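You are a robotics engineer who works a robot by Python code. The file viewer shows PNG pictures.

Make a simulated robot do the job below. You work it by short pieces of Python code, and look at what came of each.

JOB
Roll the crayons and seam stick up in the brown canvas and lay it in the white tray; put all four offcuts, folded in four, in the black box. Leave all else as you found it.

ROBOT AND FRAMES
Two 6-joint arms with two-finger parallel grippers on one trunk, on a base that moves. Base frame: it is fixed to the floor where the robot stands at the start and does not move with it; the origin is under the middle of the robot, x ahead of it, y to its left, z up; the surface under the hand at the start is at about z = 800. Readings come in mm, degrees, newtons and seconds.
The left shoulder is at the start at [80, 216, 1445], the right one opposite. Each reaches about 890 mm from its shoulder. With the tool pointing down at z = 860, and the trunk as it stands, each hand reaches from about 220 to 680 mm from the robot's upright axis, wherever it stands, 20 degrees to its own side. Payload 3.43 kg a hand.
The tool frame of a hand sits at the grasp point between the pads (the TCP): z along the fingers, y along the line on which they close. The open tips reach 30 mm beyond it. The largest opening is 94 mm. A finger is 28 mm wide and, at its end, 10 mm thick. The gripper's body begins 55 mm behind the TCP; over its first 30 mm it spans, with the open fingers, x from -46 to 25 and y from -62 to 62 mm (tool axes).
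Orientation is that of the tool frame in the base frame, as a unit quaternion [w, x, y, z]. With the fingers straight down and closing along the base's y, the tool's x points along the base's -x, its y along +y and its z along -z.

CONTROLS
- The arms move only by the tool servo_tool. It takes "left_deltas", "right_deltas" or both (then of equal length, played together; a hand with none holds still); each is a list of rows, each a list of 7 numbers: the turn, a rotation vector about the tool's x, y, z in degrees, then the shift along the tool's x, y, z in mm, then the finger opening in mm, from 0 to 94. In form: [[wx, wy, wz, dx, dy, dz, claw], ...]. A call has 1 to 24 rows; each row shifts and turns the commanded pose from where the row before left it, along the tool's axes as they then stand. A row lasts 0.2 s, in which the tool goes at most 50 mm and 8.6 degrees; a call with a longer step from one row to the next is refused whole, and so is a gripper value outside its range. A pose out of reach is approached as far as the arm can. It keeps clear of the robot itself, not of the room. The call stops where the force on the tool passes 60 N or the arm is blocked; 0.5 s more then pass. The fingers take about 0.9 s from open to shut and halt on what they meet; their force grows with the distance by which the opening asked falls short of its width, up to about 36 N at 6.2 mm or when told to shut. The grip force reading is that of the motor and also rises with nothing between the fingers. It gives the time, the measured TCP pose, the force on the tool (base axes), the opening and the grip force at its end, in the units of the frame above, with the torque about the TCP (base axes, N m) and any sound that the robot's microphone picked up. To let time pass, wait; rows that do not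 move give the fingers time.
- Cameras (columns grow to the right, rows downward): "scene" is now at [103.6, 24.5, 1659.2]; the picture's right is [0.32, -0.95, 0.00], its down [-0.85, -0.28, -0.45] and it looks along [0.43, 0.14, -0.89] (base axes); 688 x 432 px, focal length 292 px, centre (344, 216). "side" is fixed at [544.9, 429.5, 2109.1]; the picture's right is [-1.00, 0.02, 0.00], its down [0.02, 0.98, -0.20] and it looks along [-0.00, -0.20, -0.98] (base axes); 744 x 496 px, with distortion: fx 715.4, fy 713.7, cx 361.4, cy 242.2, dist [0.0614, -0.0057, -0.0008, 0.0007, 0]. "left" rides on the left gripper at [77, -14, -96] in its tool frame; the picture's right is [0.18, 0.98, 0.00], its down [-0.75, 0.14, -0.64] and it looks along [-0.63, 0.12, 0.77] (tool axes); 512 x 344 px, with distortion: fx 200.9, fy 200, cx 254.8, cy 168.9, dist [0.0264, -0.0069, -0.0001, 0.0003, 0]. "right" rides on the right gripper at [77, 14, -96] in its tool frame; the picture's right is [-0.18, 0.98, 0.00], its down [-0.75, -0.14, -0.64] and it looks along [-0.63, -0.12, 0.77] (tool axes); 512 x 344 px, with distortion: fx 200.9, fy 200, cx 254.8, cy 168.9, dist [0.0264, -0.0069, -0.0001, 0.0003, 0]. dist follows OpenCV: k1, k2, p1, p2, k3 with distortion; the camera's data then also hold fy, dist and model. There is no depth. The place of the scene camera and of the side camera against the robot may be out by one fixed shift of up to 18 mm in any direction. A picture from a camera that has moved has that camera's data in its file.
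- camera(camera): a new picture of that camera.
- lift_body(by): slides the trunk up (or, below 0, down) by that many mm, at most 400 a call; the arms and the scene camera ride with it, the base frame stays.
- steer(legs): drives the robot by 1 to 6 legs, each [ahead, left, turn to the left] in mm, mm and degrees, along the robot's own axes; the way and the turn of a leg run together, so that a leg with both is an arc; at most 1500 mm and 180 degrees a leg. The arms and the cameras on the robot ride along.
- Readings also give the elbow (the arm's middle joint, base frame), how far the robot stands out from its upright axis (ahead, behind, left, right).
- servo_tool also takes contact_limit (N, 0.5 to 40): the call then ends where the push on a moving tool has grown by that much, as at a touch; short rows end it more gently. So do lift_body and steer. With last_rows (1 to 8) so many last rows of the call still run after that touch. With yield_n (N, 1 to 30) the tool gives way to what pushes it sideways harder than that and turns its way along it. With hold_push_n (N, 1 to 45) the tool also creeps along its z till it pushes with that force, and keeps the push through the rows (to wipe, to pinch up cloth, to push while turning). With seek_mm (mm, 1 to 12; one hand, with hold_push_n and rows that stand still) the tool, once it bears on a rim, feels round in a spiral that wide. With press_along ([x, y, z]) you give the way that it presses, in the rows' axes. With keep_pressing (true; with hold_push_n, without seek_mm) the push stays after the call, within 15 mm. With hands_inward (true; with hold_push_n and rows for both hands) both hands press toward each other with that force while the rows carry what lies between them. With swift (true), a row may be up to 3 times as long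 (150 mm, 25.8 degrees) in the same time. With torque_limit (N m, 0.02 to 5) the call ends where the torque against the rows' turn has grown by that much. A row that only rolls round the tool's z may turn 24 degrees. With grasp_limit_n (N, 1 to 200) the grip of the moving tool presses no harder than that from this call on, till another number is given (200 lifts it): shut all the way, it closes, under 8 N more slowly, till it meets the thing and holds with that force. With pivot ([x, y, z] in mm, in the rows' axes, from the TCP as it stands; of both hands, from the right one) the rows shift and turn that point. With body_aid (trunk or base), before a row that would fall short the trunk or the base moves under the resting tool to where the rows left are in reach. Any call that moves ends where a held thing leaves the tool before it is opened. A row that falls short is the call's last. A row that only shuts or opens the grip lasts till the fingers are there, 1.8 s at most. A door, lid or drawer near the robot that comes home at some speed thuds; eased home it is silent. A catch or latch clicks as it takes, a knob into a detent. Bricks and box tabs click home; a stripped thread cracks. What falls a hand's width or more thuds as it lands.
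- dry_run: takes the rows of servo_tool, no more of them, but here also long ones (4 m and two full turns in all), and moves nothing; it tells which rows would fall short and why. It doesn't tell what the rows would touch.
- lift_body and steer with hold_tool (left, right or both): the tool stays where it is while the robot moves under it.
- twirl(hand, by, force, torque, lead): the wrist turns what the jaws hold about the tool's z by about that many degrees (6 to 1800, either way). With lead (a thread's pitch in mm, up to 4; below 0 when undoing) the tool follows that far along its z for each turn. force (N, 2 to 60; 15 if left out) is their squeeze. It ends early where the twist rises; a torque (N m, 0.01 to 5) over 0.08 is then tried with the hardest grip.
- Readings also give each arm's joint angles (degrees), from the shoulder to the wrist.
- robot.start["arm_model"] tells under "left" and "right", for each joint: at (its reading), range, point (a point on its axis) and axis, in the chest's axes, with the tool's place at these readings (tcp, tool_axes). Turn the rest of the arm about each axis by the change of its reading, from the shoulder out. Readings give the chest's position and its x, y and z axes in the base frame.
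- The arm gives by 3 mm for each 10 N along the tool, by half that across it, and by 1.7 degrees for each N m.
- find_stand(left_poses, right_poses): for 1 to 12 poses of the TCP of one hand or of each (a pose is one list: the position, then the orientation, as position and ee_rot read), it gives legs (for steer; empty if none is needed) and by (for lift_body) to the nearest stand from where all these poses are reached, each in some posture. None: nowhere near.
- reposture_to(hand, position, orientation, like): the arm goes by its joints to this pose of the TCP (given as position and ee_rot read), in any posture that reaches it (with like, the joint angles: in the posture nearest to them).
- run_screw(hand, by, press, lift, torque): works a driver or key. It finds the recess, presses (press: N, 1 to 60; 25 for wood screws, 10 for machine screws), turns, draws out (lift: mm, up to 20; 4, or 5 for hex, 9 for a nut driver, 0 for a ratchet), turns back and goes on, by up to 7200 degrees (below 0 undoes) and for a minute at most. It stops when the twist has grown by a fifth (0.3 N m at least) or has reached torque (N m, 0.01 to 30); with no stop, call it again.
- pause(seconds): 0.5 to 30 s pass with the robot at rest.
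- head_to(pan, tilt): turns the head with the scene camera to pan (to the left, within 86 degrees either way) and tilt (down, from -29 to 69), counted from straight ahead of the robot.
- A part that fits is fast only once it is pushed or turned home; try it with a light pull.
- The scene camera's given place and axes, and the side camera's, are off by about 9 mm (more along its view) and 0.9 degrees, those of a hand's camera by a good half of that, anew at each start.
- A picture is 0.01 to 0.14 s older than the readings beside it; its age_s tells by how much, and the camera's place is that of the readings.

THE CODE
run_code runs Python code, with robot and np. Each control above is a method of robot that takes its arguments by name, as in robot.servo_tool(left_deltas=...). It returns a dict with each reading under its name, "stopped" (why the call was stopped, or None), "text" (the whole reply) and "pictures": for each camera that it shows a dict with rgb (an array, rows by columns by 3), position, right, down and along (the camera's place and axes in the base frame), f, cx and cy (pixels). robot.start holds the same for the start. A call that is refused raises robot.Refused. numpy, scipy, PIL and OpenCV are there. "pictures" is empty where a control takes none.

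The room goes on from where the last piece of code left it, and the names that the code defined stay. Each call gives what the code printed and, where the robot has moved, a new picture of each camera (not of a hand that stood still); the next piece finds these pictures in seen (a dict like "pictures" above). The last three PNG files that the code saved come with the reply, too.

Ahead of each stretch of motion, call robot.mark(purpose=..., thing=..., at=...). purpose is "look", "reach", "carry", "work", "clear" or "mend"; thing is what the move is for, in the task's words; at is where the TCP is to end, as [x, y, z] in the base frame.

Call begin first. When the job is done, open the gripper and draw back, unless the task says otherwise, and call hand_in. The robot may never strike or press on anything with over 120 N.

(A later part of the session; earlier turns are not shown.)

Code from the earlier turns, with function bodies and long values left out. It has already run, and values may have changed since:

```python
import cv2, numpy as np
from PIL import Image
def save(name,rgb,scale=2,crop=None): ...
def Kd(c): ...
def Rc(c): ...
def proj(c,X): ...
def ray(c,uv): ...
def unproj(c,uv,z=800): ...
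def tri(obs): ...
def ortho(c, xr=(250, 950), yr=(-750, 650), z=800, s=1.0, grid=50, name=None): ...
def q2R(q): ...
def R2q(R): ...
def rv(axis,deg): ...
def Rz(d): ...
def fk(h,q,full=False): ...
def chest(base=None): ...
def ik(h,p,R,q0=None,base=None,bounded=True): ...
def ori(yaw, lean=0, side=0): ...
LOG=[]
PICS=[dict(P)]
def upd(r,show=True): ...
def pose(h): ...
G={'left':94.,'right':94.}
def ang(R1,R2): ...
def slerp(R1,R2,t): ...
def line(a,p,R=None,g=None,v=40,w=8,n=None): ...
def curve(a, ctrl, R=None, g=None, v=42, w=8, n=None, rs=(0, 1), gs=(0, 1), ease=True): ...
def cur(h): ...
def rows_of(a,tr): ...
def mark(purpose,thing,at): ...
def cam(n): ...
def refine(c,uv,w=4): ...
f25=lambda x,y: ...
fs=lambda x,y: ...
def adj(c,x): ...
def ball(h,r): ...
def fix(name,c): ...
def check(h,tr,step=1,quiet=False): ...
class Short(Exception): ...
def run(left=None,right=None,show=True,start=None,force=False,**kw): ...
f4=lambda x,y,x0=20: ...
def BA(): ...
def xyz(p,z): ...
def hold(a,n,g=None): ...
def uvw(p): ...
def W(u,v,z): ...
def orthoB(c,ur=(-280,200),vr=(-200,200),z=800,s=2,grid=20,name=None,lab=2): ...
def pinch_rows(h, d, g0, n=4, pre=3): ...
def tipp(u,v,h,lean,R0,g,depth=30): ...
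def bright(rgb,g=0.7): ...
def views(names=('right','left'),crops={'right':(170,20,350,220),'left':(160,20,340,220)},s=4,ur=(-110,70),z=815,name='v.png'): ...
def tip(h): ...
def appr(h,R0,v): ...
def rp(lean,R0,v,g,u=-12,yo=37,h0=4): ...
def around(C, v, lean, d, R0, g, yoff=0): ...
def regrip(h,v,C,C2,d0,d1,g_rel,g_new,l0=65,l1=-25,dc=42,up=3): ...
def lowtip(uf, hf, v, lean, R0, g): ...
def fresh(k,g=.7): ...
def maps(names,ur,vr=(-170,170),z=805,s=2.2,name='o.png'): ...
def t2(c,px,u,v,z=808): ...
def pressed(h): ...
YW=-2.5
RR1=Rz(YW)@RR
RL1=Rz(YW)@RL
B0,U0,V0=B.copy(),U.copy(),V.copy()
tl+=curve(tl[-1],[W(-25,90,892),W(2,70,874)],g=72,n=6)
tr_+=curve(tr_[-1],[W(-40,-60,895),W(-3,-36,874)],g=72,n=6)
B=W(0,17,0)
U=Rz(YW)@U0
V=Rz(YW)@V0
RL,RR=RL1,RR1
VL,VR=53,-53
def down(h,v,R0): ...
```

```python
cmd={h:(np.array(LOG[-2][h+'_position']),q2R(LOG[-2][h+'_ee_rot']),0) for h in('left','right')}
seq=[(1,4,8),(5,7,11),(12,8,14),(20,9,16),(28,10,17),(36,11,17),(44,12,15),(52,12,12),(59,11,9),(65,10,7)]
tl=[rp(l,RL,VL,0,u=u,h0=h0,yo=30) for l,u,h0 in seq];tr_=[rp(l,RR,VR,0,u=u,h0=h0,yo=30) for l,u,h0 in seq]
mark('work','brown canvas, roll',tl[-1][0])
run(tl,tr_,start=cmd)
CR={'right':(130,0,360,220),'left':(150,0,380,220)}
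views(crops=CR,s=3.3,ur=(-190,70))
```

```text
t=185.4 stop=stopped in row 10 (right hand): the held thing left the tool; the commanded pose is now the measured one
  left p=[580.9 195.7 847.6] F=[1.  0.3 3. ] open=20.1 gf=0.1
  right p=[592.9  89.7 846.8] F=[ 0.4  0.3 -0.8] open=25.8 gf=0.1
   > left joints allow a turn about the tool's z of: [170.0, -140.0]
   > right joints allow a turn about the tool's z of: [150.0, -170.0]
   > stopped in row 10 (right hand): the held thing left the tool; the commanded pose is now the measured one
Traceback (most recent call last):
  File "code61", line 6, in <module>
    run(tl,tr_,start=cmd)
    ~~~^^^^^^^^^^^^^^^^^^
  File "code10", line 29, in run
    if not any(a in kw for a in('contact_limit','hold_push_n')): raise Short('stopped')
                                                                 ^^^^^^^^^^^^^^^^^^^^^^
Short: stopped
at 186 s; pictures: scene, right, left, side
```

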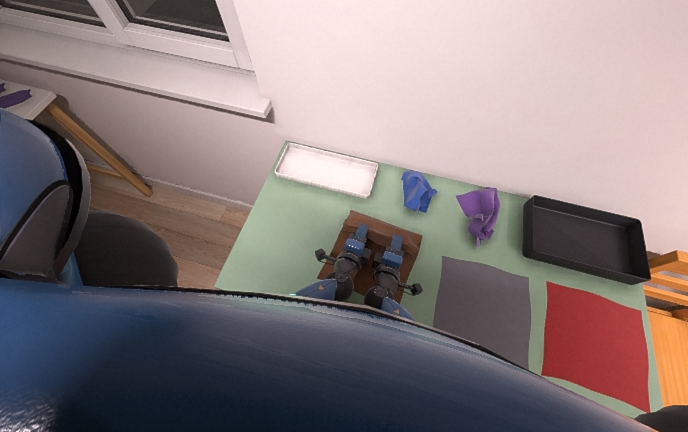

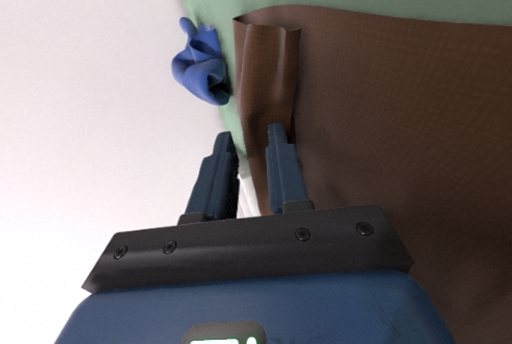

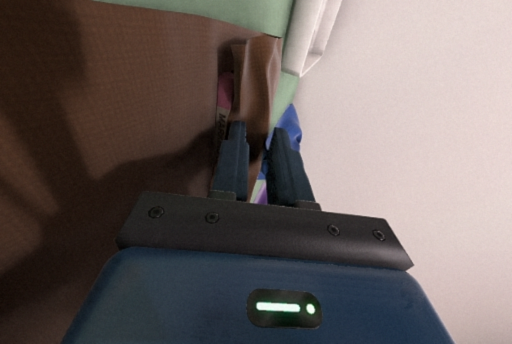

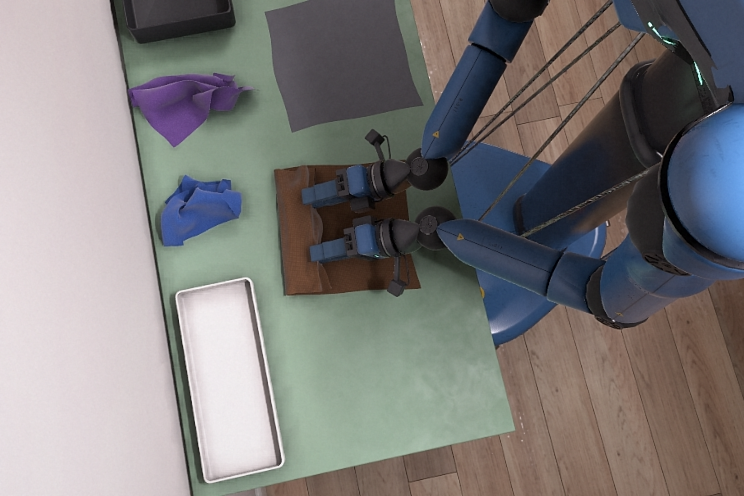

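```python
CR={'right':(130,0,360,220),'left':(150,0,380,220)}
views(crops={'right':(190,0,340,220),'left':(180,0,330,220)},s=5,ur=(-190,110),z=808)
save('b.png',fresh('scene',.6)['rgb'],10,(320,195,440,300))
print(tip('left'),tip('right'));print(LOG[-1]['text'])
```

```text
[ 9.7 53.  34.8] [  9.7 -53.7  34.1]
clock: 185.4
left_position: [580.9, 195.7, 847.6]
left_ee_rot: [0.358, 0.562, 0.63, 0.398]
left_contact_force: [1.0, 0.3, 3.0]
left_torque: [-0.17, 0.41, -0.12]
left_opening: 20.1
left_grip_force: 0.1
left_joint angles: [-38.3, -16.8, 0.0, 85.2, -76.5, -32.7, 1.3]
left_elbow: [151.0, 313.0, 1087.0]
right_position: [592.9, 89.7, 846.8]
right_ee_rot: [-0.4, 0.628, -0.564, 0.358]
right_contact_force: [0.4, 0.3, -0.8]
right_torque: [0.29, -0.2, -0.06]
right_opening: 25.8
right_grip_force: 0.1
right_joint angles: [-50.1, -10.8, 0.0, 80.0, -74.4, -48.6, 6.5]
right_elbow: [263.0, -174.0, 1082.0]
left joints allow a turn about the tool's z of: [170.0, -140.0]
right joints allow a turn about the tool's z of: [150.0, -170.0]
trunk travel left (down, up): [-776.0, 64.0]
robot x, y, heading: [162.7, 54.5, 9.2]
stands out: [470.0, 340.0, 360.0, 360.0]
chest position: [166.3, 53.7, 1444.3]
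chest axes: [[0.9877, 0.1565, 0.0], [-0.1565, 0.9877, 0.0001], [0.0, -0.0001, 1.0]]
head pan, tilt: [18.4, 62.9]
stopped in row 10 (right hand): the held thing left the tool; the commanded pose is now the measured one
at 187 s; pictures: v.png, o.png, b.png
```

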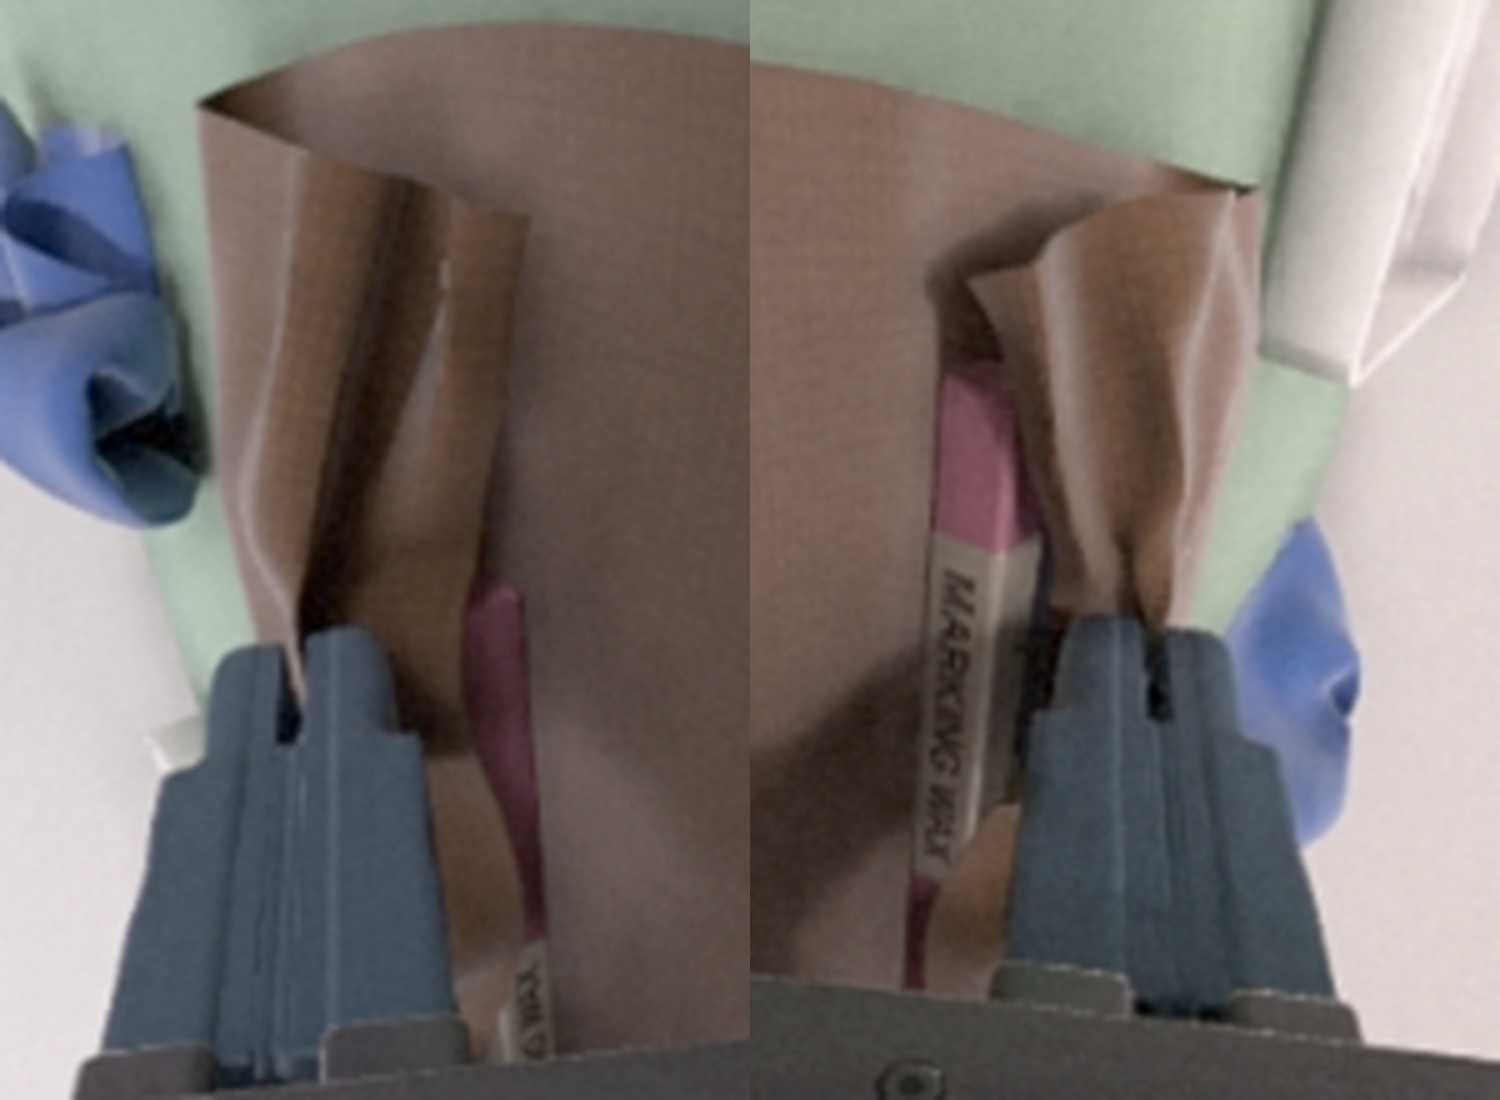

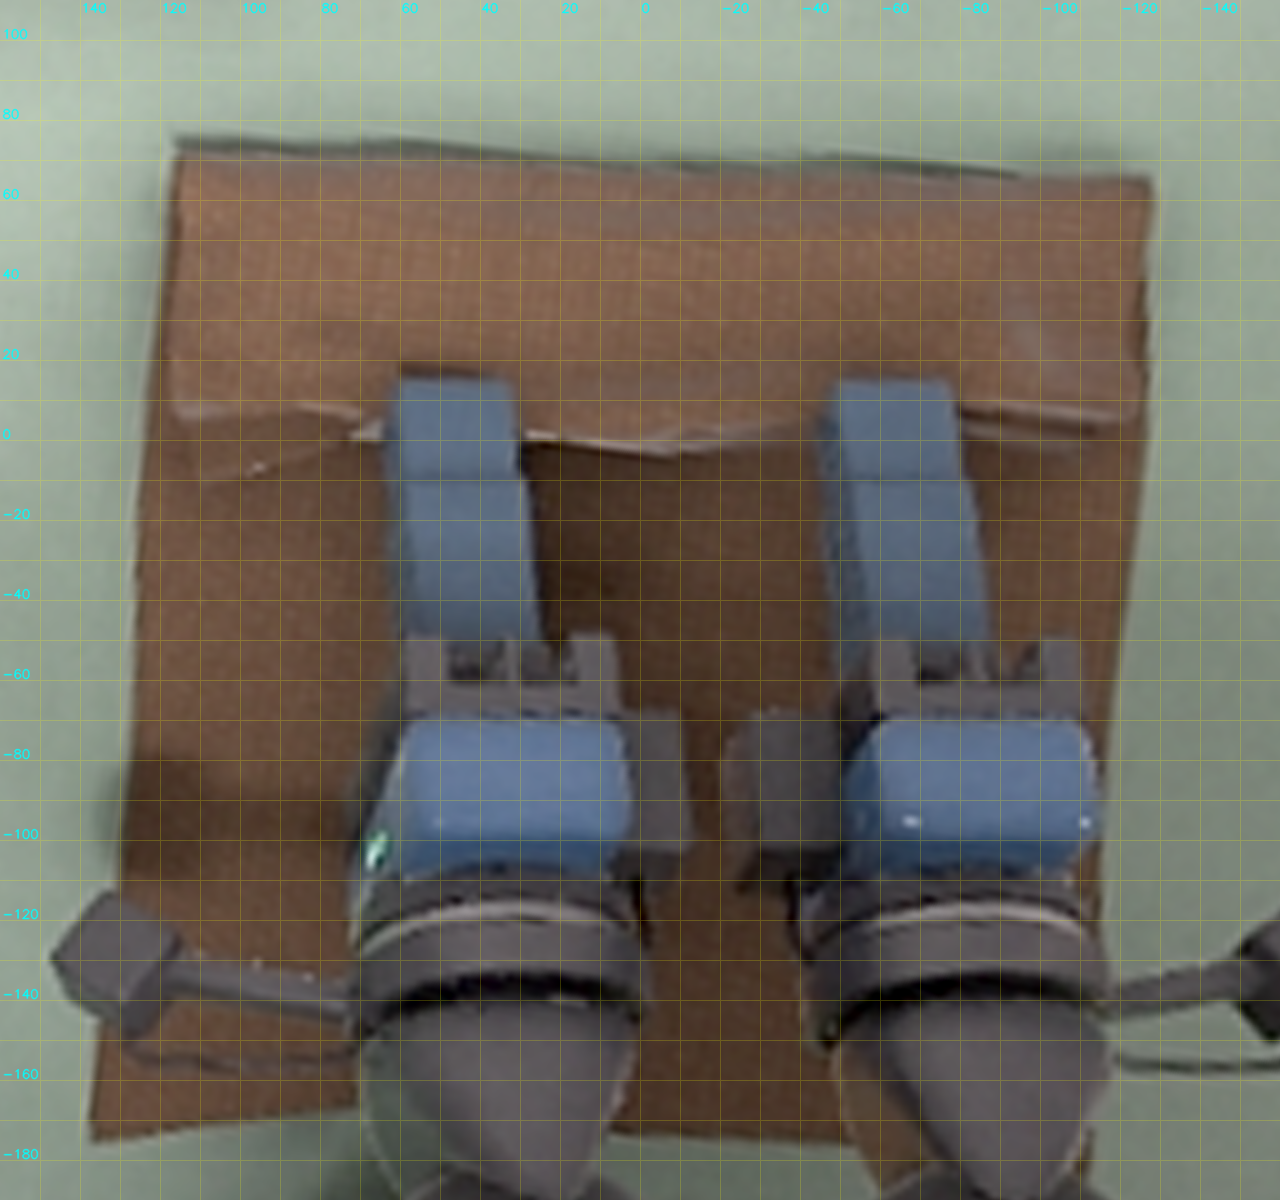

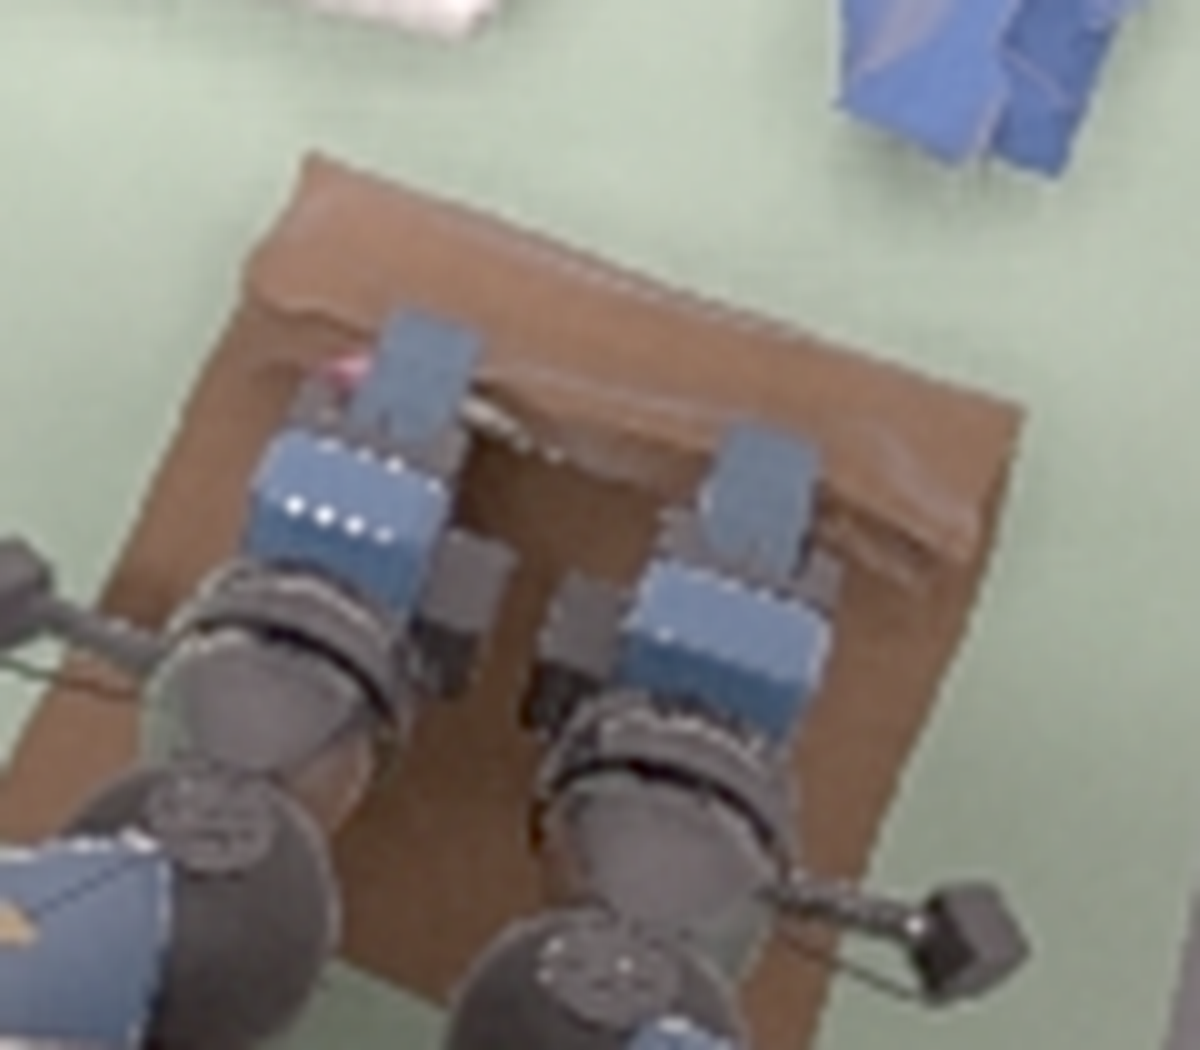

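```python
G['left']=0;G['right']=0
def rel(h,v,R0):
    t=[tipp(u,v,hh,65,R0,g) for u,hh,g in[(6,32,0),(2,28,0),(2,28,20),(2,28,20),(2,28,20),(2,28,20),(-10,31,20),(-28,38,20)]]
    return t
tl=rel('left',VL,RL);tr_=rel('right',VR,RR)
tl+=curve(tl[-1],[W(-110,70,880),W(-148,82,862)],RL,34,gs=(0,.5));tr_+=curve(tr_[-1],[W(-110,-60,880),W(-156,-62,862)],RR,34,gs=(0,.5))
mark('reach','brown canvas, near edge',tl[-1][0])
run(tl,tr_)
maps(['left','right'],(-230,110),name='o2.png')
orthoB(fresh('side'),(-200,110),(-160,160),z=808,s=3.5,grid=10,name='o.png')
```

```text
t=190.8 stop=None
  left p=[448.4 209.9 861.4] F=[-1.6  1.   0.3] open=32.9 gf=0.0
  right p=[456.6  65.6 862.1] F=[ 0.4  0.3 -1.3] open=32.7 gf=0.0
   > left joints allow a turn about the tool's z of: [100.0, -240.0]
   > right joints allow a turn about the tool's z of: [210.0, -120.0]
  err left [ 0.5  0.3 -0.6] 0.2 deg
  err right [ 0.3 -0.   0.1] 0.2 deg
at 191 s; pictures: scene, right, left, side, o2.png, o.png
```

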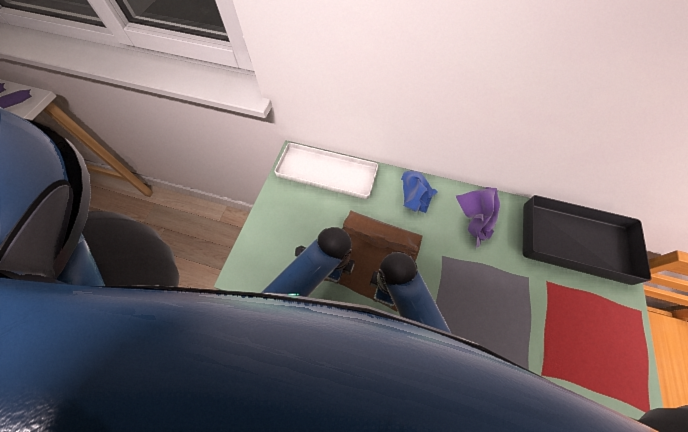

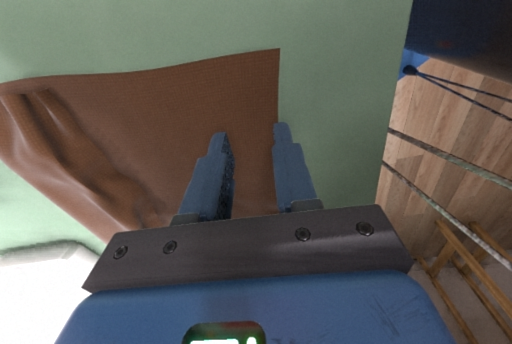

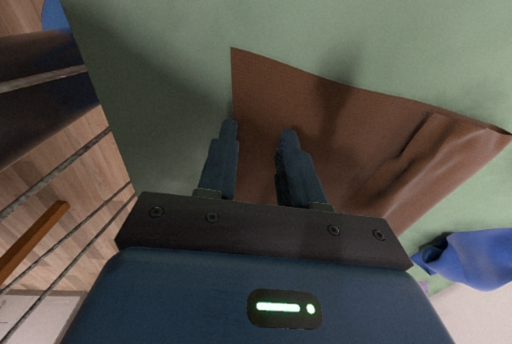

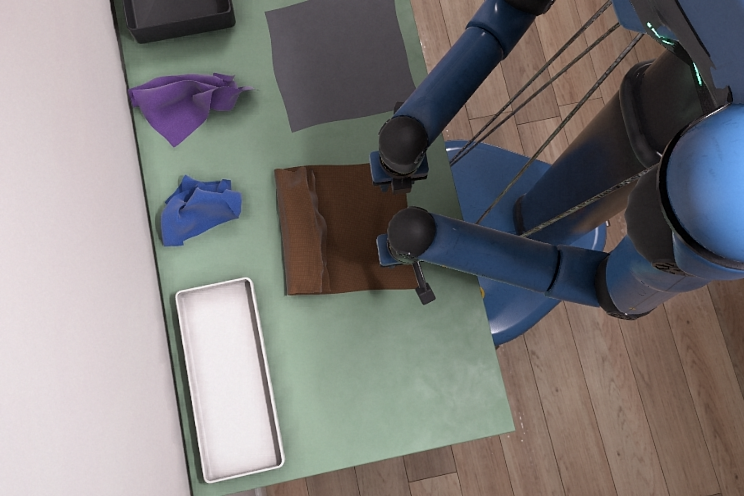

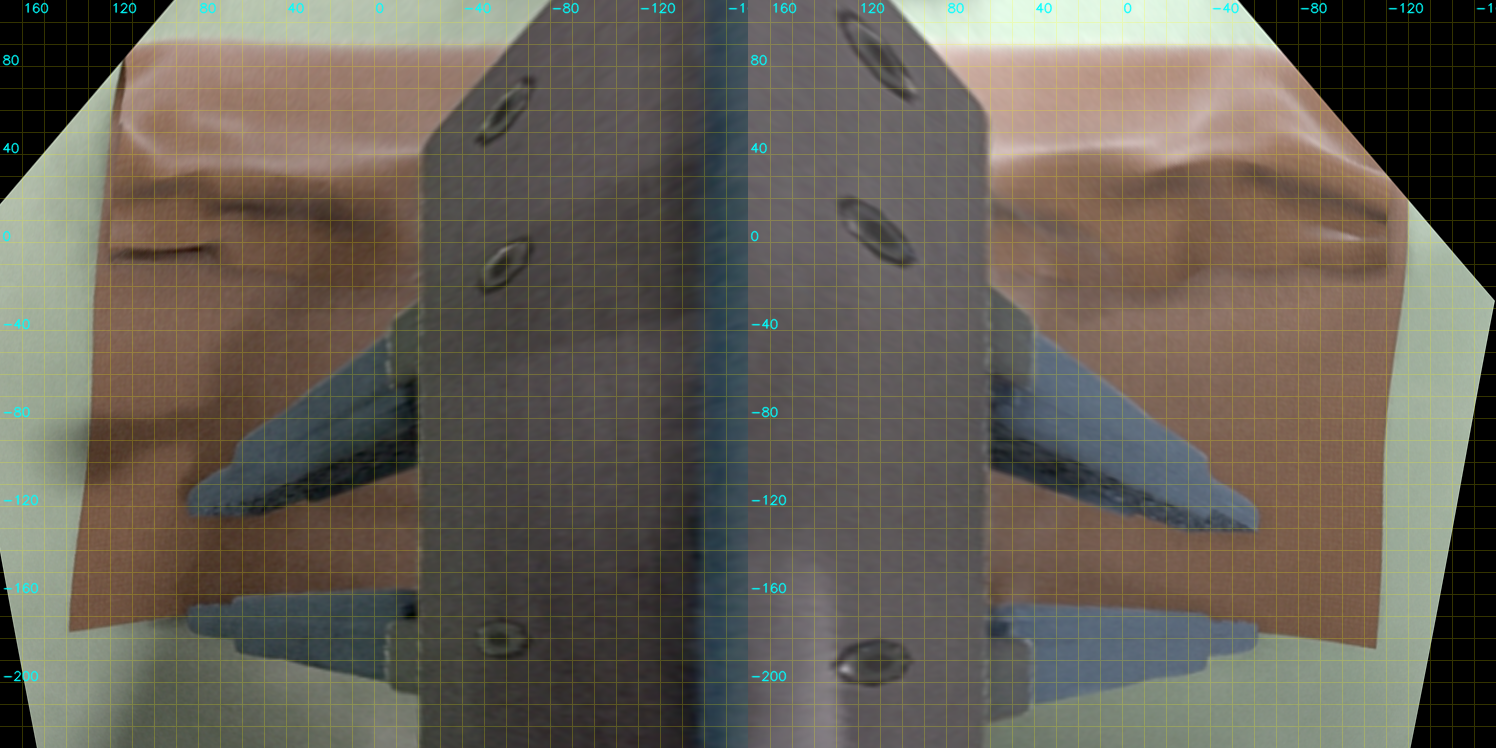

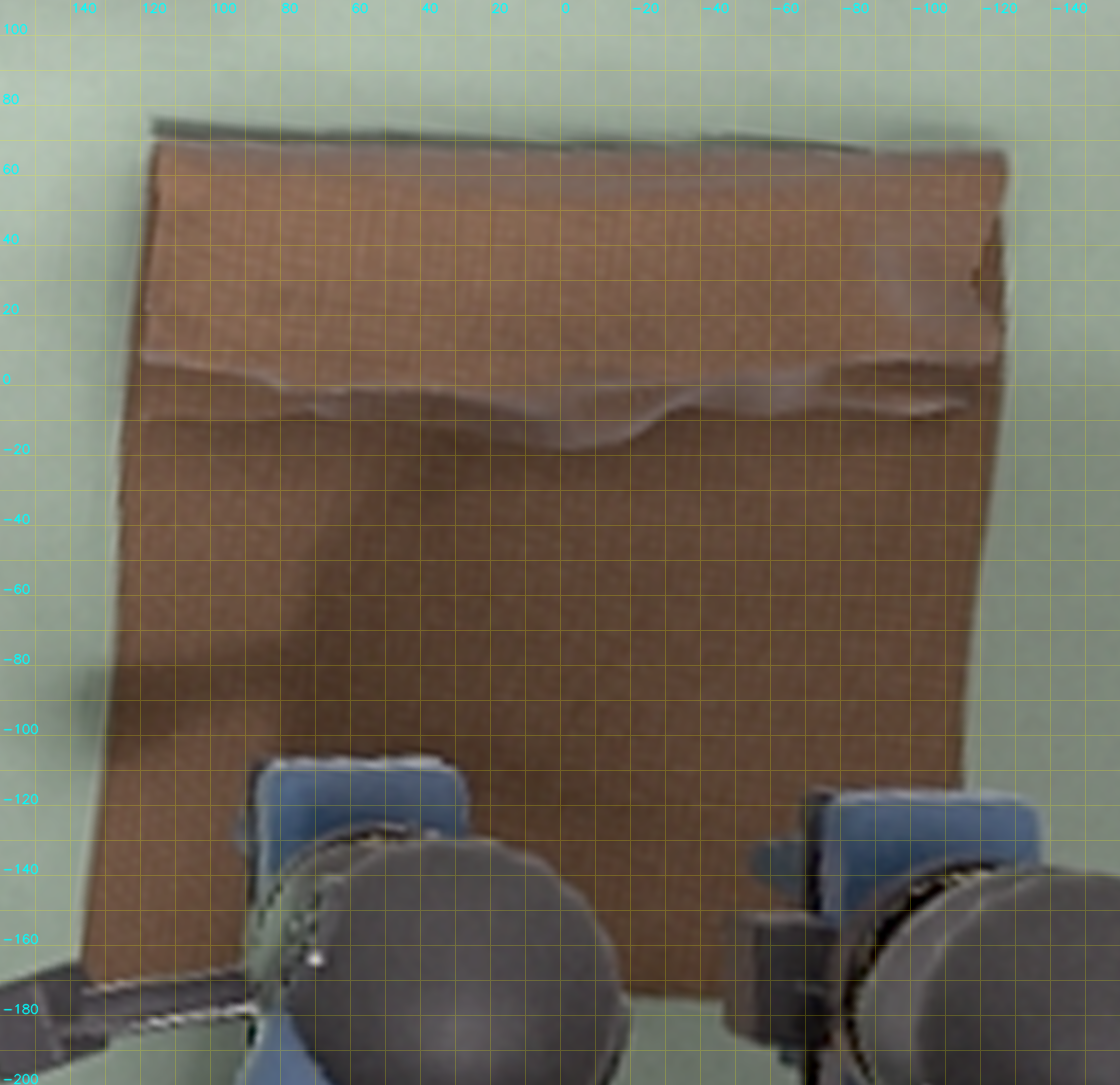

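```python
mark('work','brown canvas, pinch the near edge',W(-148,85,831))
run(line(cur('left'),W(-148,85,832.5),g=35,n=4),line(cur('right'),W(-156,-62,832.5),g=35,n=4),show=False)
tl=hold(cur('left'),3)+hold(cur('left'),6,0);tr_=hold(cur('right'),3)+hold(cur('right'),6,0)
run(tl,tr_,hold_push_n=6,grasp_limit_n=200)
st={h:pressed(h) for h in('left','right')}
pts=[(-146,8),(-140,25),(-128,52),(-108,80),(-82,101),(-50,115),(-15,121),(15,116)]
tl=[tipp(u,85-12*i/7,h,0,RL,0) for i,(u,h) in enumerate(pts)];tr_=[tipp(u-8*(1-i/7),-62-12*i/7,h+5*i/7,0,RR,0) for i,(u,h) in enumerate(pts)]
mark('work','brown canvas, wrap the long end over the pack',tl[-1][0])
run(tl,tr_,start=st)
views(crops={'right':(100,0,400,220),'left':(110,0,410,220)},s=2.6,ur=(-90,110))
```

```text
t=198.4 stop=None
  left p=[447.6 212.3 831.2] F=[-0.6 -1.6  6.6] open=1.7 gf=35.8
  right p=[455.8  66.3 831.3] F=[0.7 0.7 5.5] open=1.9 gf=35.8
   > left joints allow a turn about the tool's z of: [100.0, -240.0]
   > right joints allow a turn about the tool's z of: [210.0, -120.0]
  err left [-0.2 -0.2 -1.8] 0.1 deg
  err right [-0.2  1.  -1.3] 0.3 deg
t=200.7 stop=None
  left p=[610.7 220.1 946.7] F=[ 1.  -0.9  0.3] open=1.7 gf=35.4
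  right p=[626.1  72.8 952.5] F=[0.3 2.2 0.5] open=1.7 gf=36.1
   > left joints allow a turn about the tool's z of: [90.0, -240.0]
   > right joints allow a turn about the tool's z of: [230.0, -100.0]
  err left [-0.2  1.   0.7] 0.3 deg
  err right [-1.4 -0.3  1.5] 0.4 deg
at 202 s; pictures: scene, right, left, side, v.png, o.png
```

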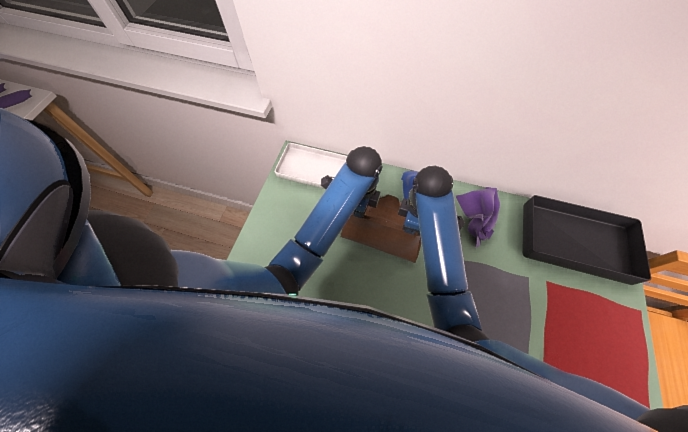

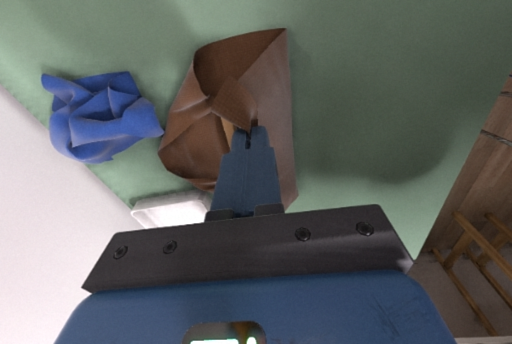

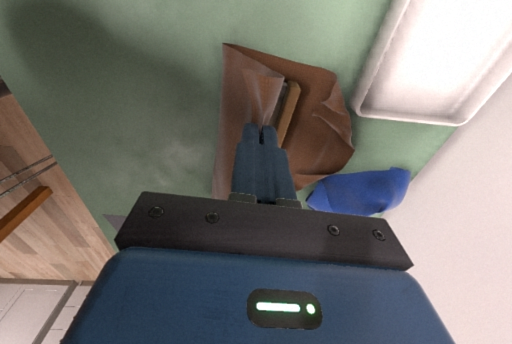

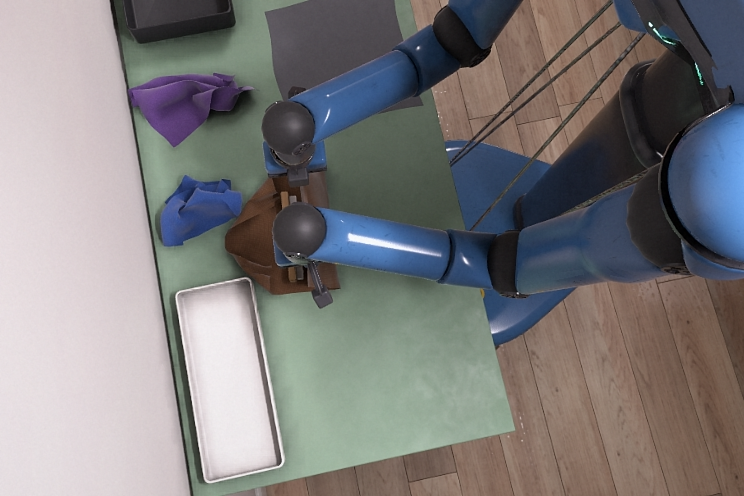

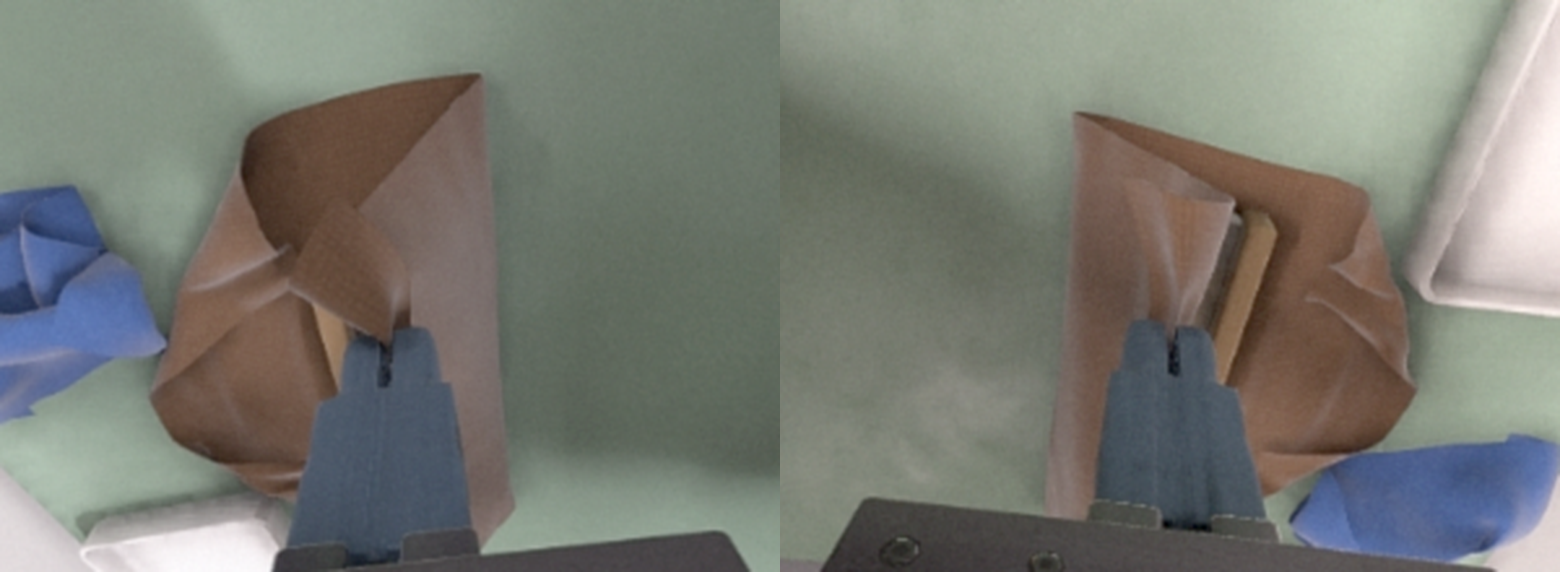

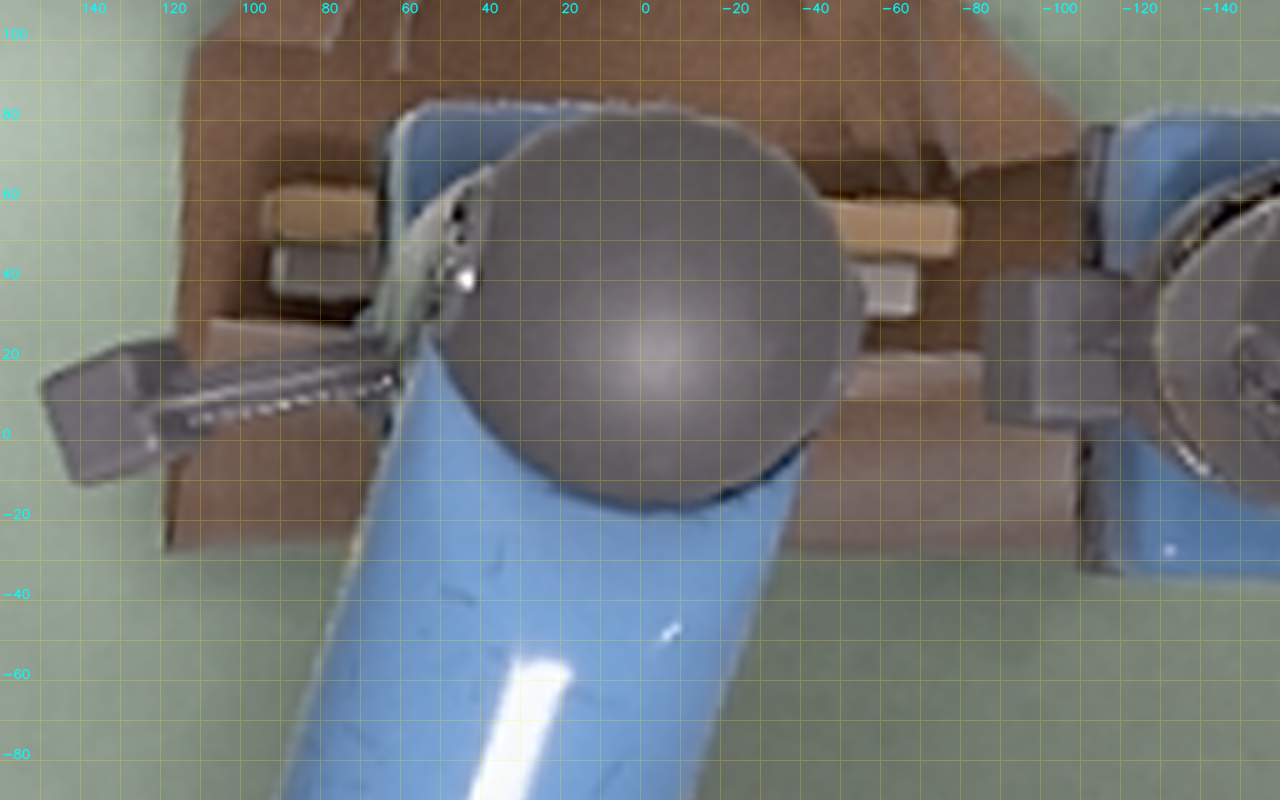

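```python
print(len(PICS),len(LOG),[list(p.keys()) for p in PICS[-4:]])
for l in LOG[-4:]: print(l['clock'],l['left_position'],l['left_opening'])
ims=[np.hstack([bright(p[k]['rgb']) for k in('right','left')]) for p in PICS[-3:] if 'right' in p and 'left' in p]
if ims: Image.fromarray(np.vstack(ims)).save('a.png')
```

```text
1 63 [['scene', 'right', 'left', 'side']]
190.8 [448.4, 209.9, 861.4] 32.9
192.1 [447.8, 212.5, 833.0] 35.9
198.4 [447.6, 212.3, 831.2] 1.7
200.7 [610.7, 220.1, 946.7] 1.7
at 202 s; pictures: a.png
```

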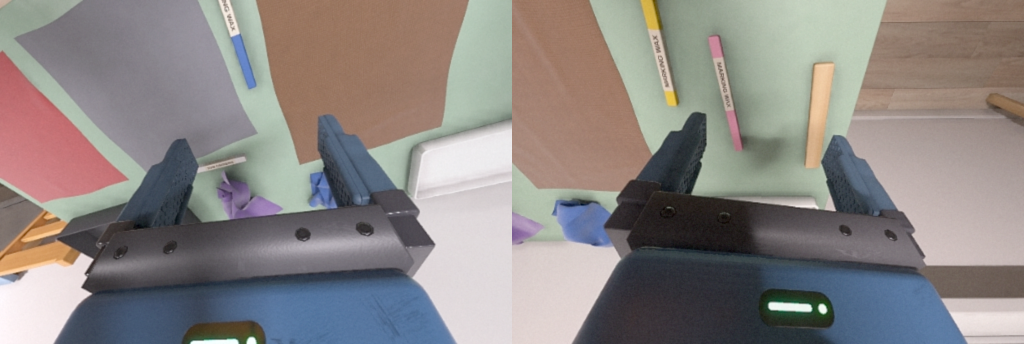

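```python
tl=curve(cur('left'),[W(-70,78,955),W(-150,82,900),W(-160,82,842)],v=22);tl+=line(tl[-1],W(-216,80,836),v=12)
tr_=curve(cur('right'),[W(-70,-70,955),W(-155,-66,900),W(-165,-66,842)],n=len(tl)-5);tr_+=line(tr_[-1],W(-218,-68,836),n=5)
mark('mend','brown canvas, lay the long end back',tl[-1][0])
run(tl,tr_)
orthoB(fresh('side'),(-130,130),(-160,160),z=808,s=4,grid=10,name='o.png')
save('b.png',fresh('scene',.6)['rgb'],10,(320,195,440,300))
```

```text
t=205.5 stop=None
  left p=[380.5 199.8 836.2] F=[ 0.4 -1.3  0.8] open=1.7 gf=35.2
  right p=[395.4  51.9 836.9] F=[ 1.9  1.8 -0.4] open=1.7 gf=36.0
   > left joints allow a turn about the tool's z of: [110.0, -230.0]
   > right joints allow a turn about the tool's z of: [210.0, -130.0]
  err left [-0.1 -0.1  0.2] 0.0 deg
  err right [ 0.1 -0.7  0.9] 0.2 deg
at 206 s; pictures: scene, right, left, side, o.png, b.png
```

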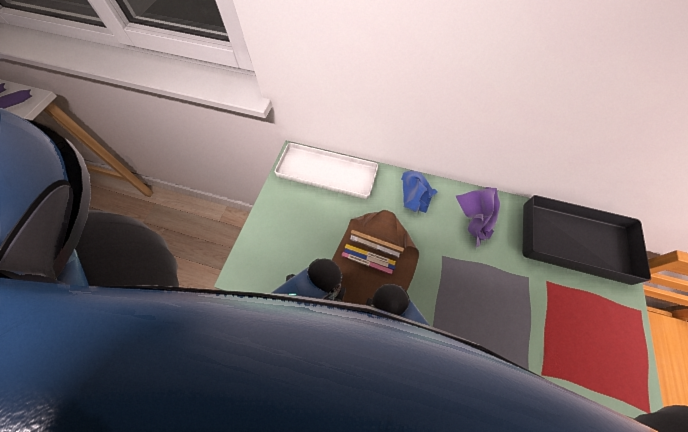

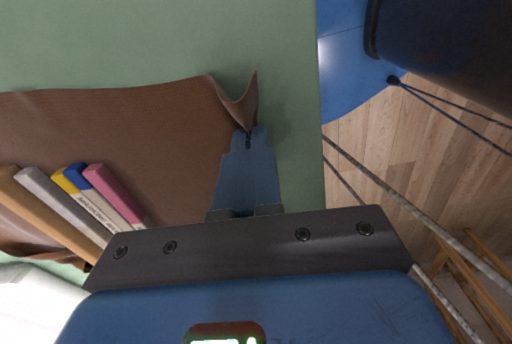

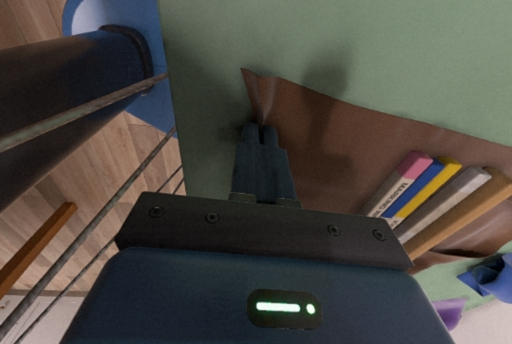

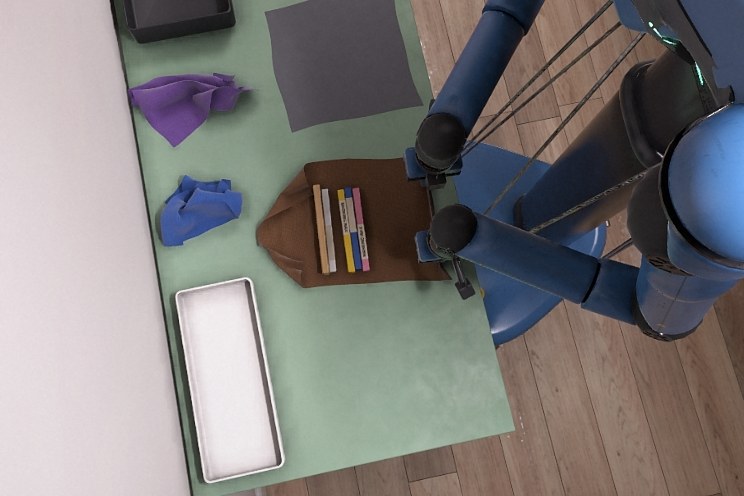

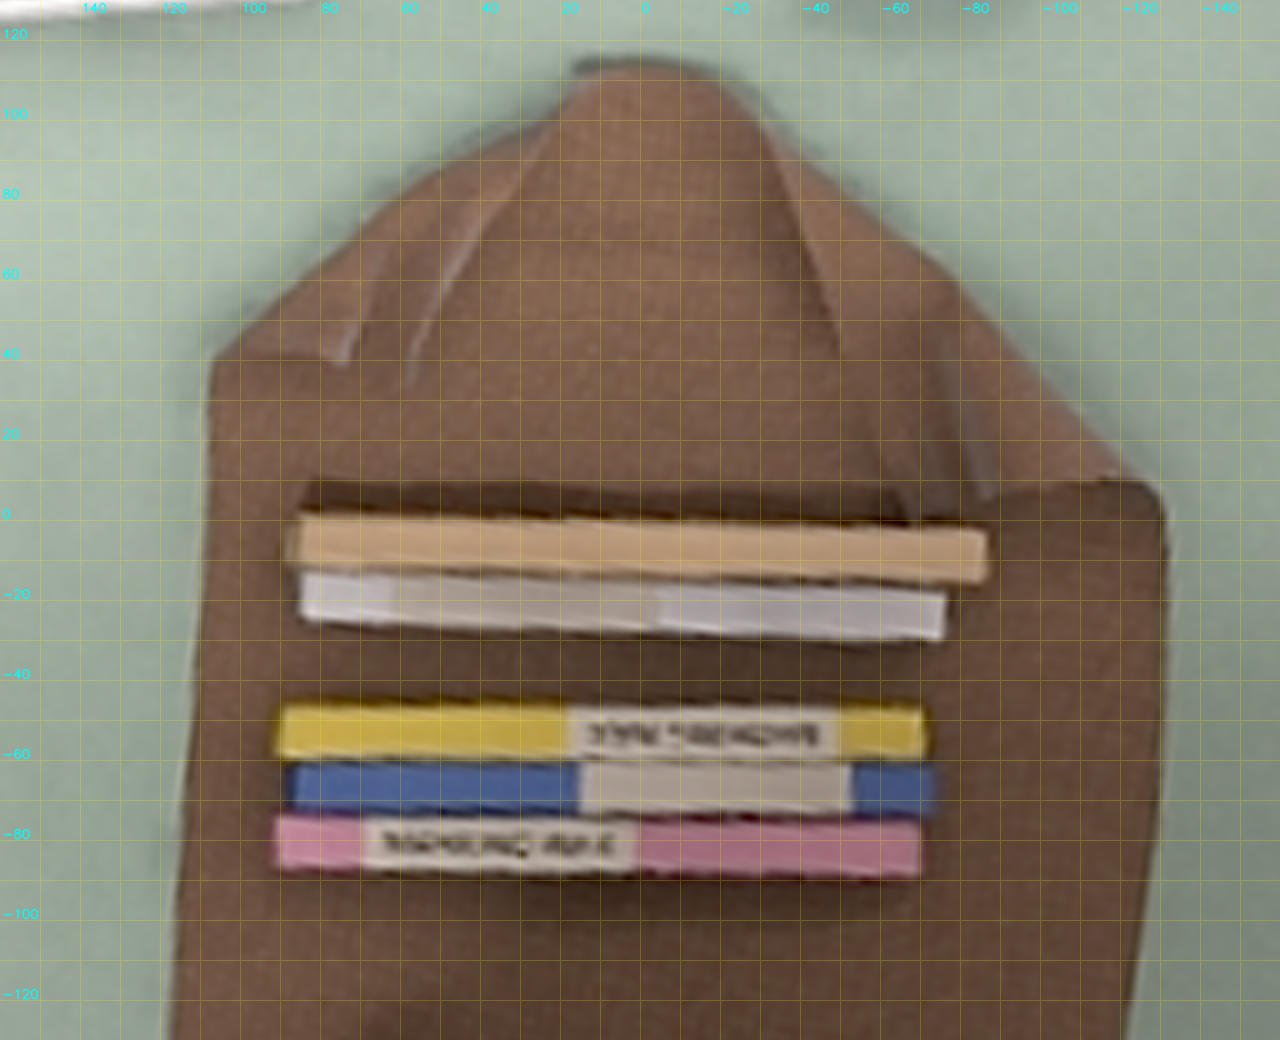

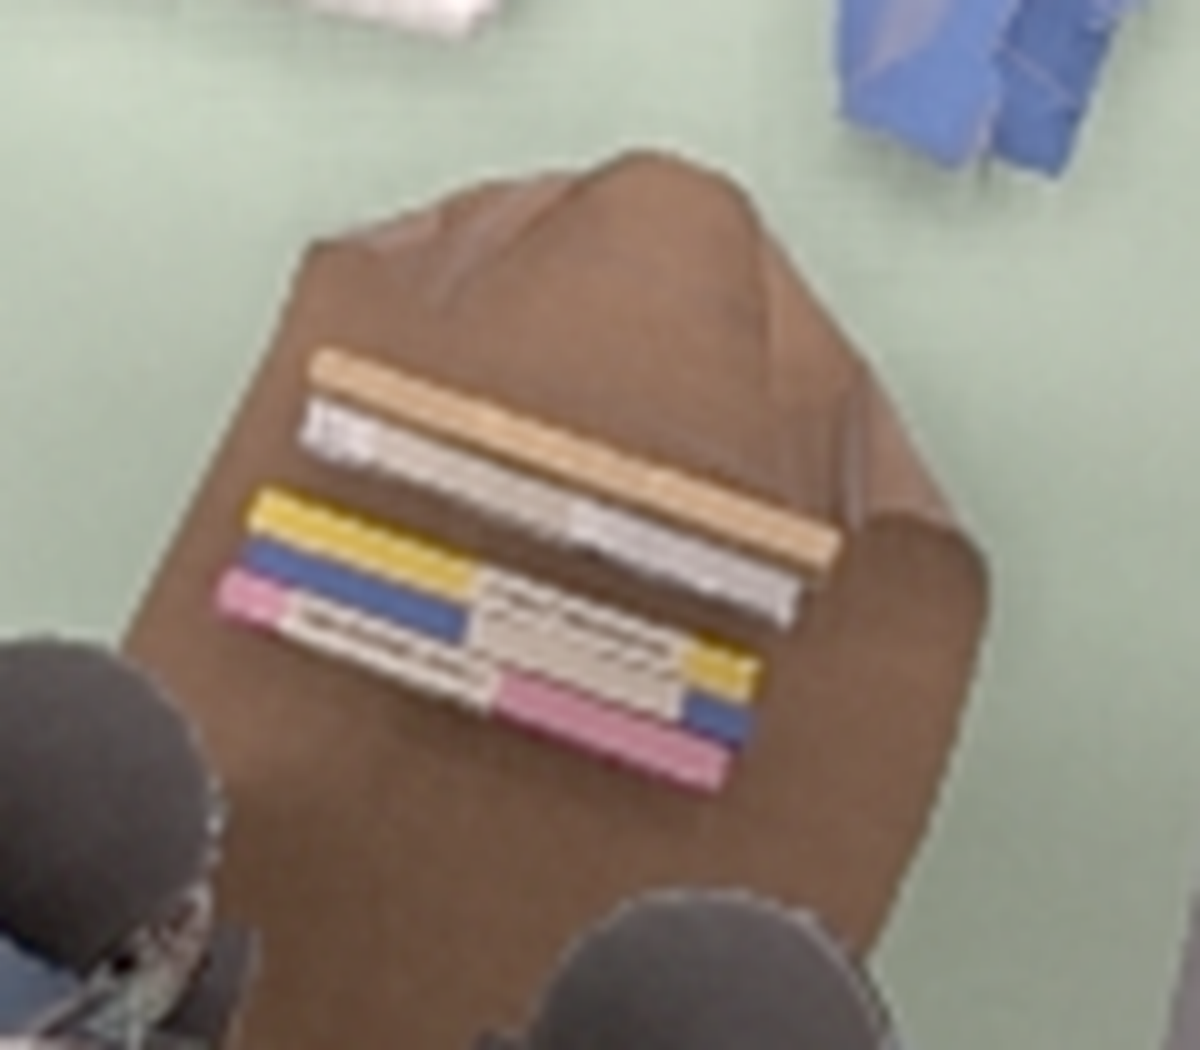

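```python
RRs=Rz(-1)@RR
a=cur('left');tl=hold(a,5,32);tl+=curve(tl[-1],[a[0]+[0,0,50],W(-60,170,900),W(10,165,885)],Rz(40)@RL,26,v=40,gs=(.4,1))
a=cur('right');tr_=hold(a,5,32);tr_+=curve(tr_[-1],[a[0]+[0,0,50],W(-44,2,900),W(-44,2,866)],RRs,94,n=len(tl)-5,gs=(.2,.7))
mark('mend','crayons and seam stick',W(-44,2,834))
run(tl,tr_)
c=fresh('right');Image.fromarray(np.hstack([orthoB(c,(-110,30),(-100,40),z=z,s=5,grid=10) for z in(814,827)])).save('o.png')
```

```text
t=209.7 stop=None
  left p=[595.5 309.9 884.9] F=[-0.6 -0.2  1.2] open=25.8 gf=0.2
  right p=[560.8 142.3 864.7] F=[1.1 0.3 0.4] open=93.5 gf=0.1
   > left joints allow a turn about the tool's z of: [120.0, -220.0]
   > right joints allow a turn about the tool's z of: [220.0, -120.0]
  err left [ 0.  -0.1 -0.1] 0.2 deg
  err right [ 0.5  0.4 -1.3] 0.4 deg
at 210 s; pictures: scene, right, left, side, o.png
```

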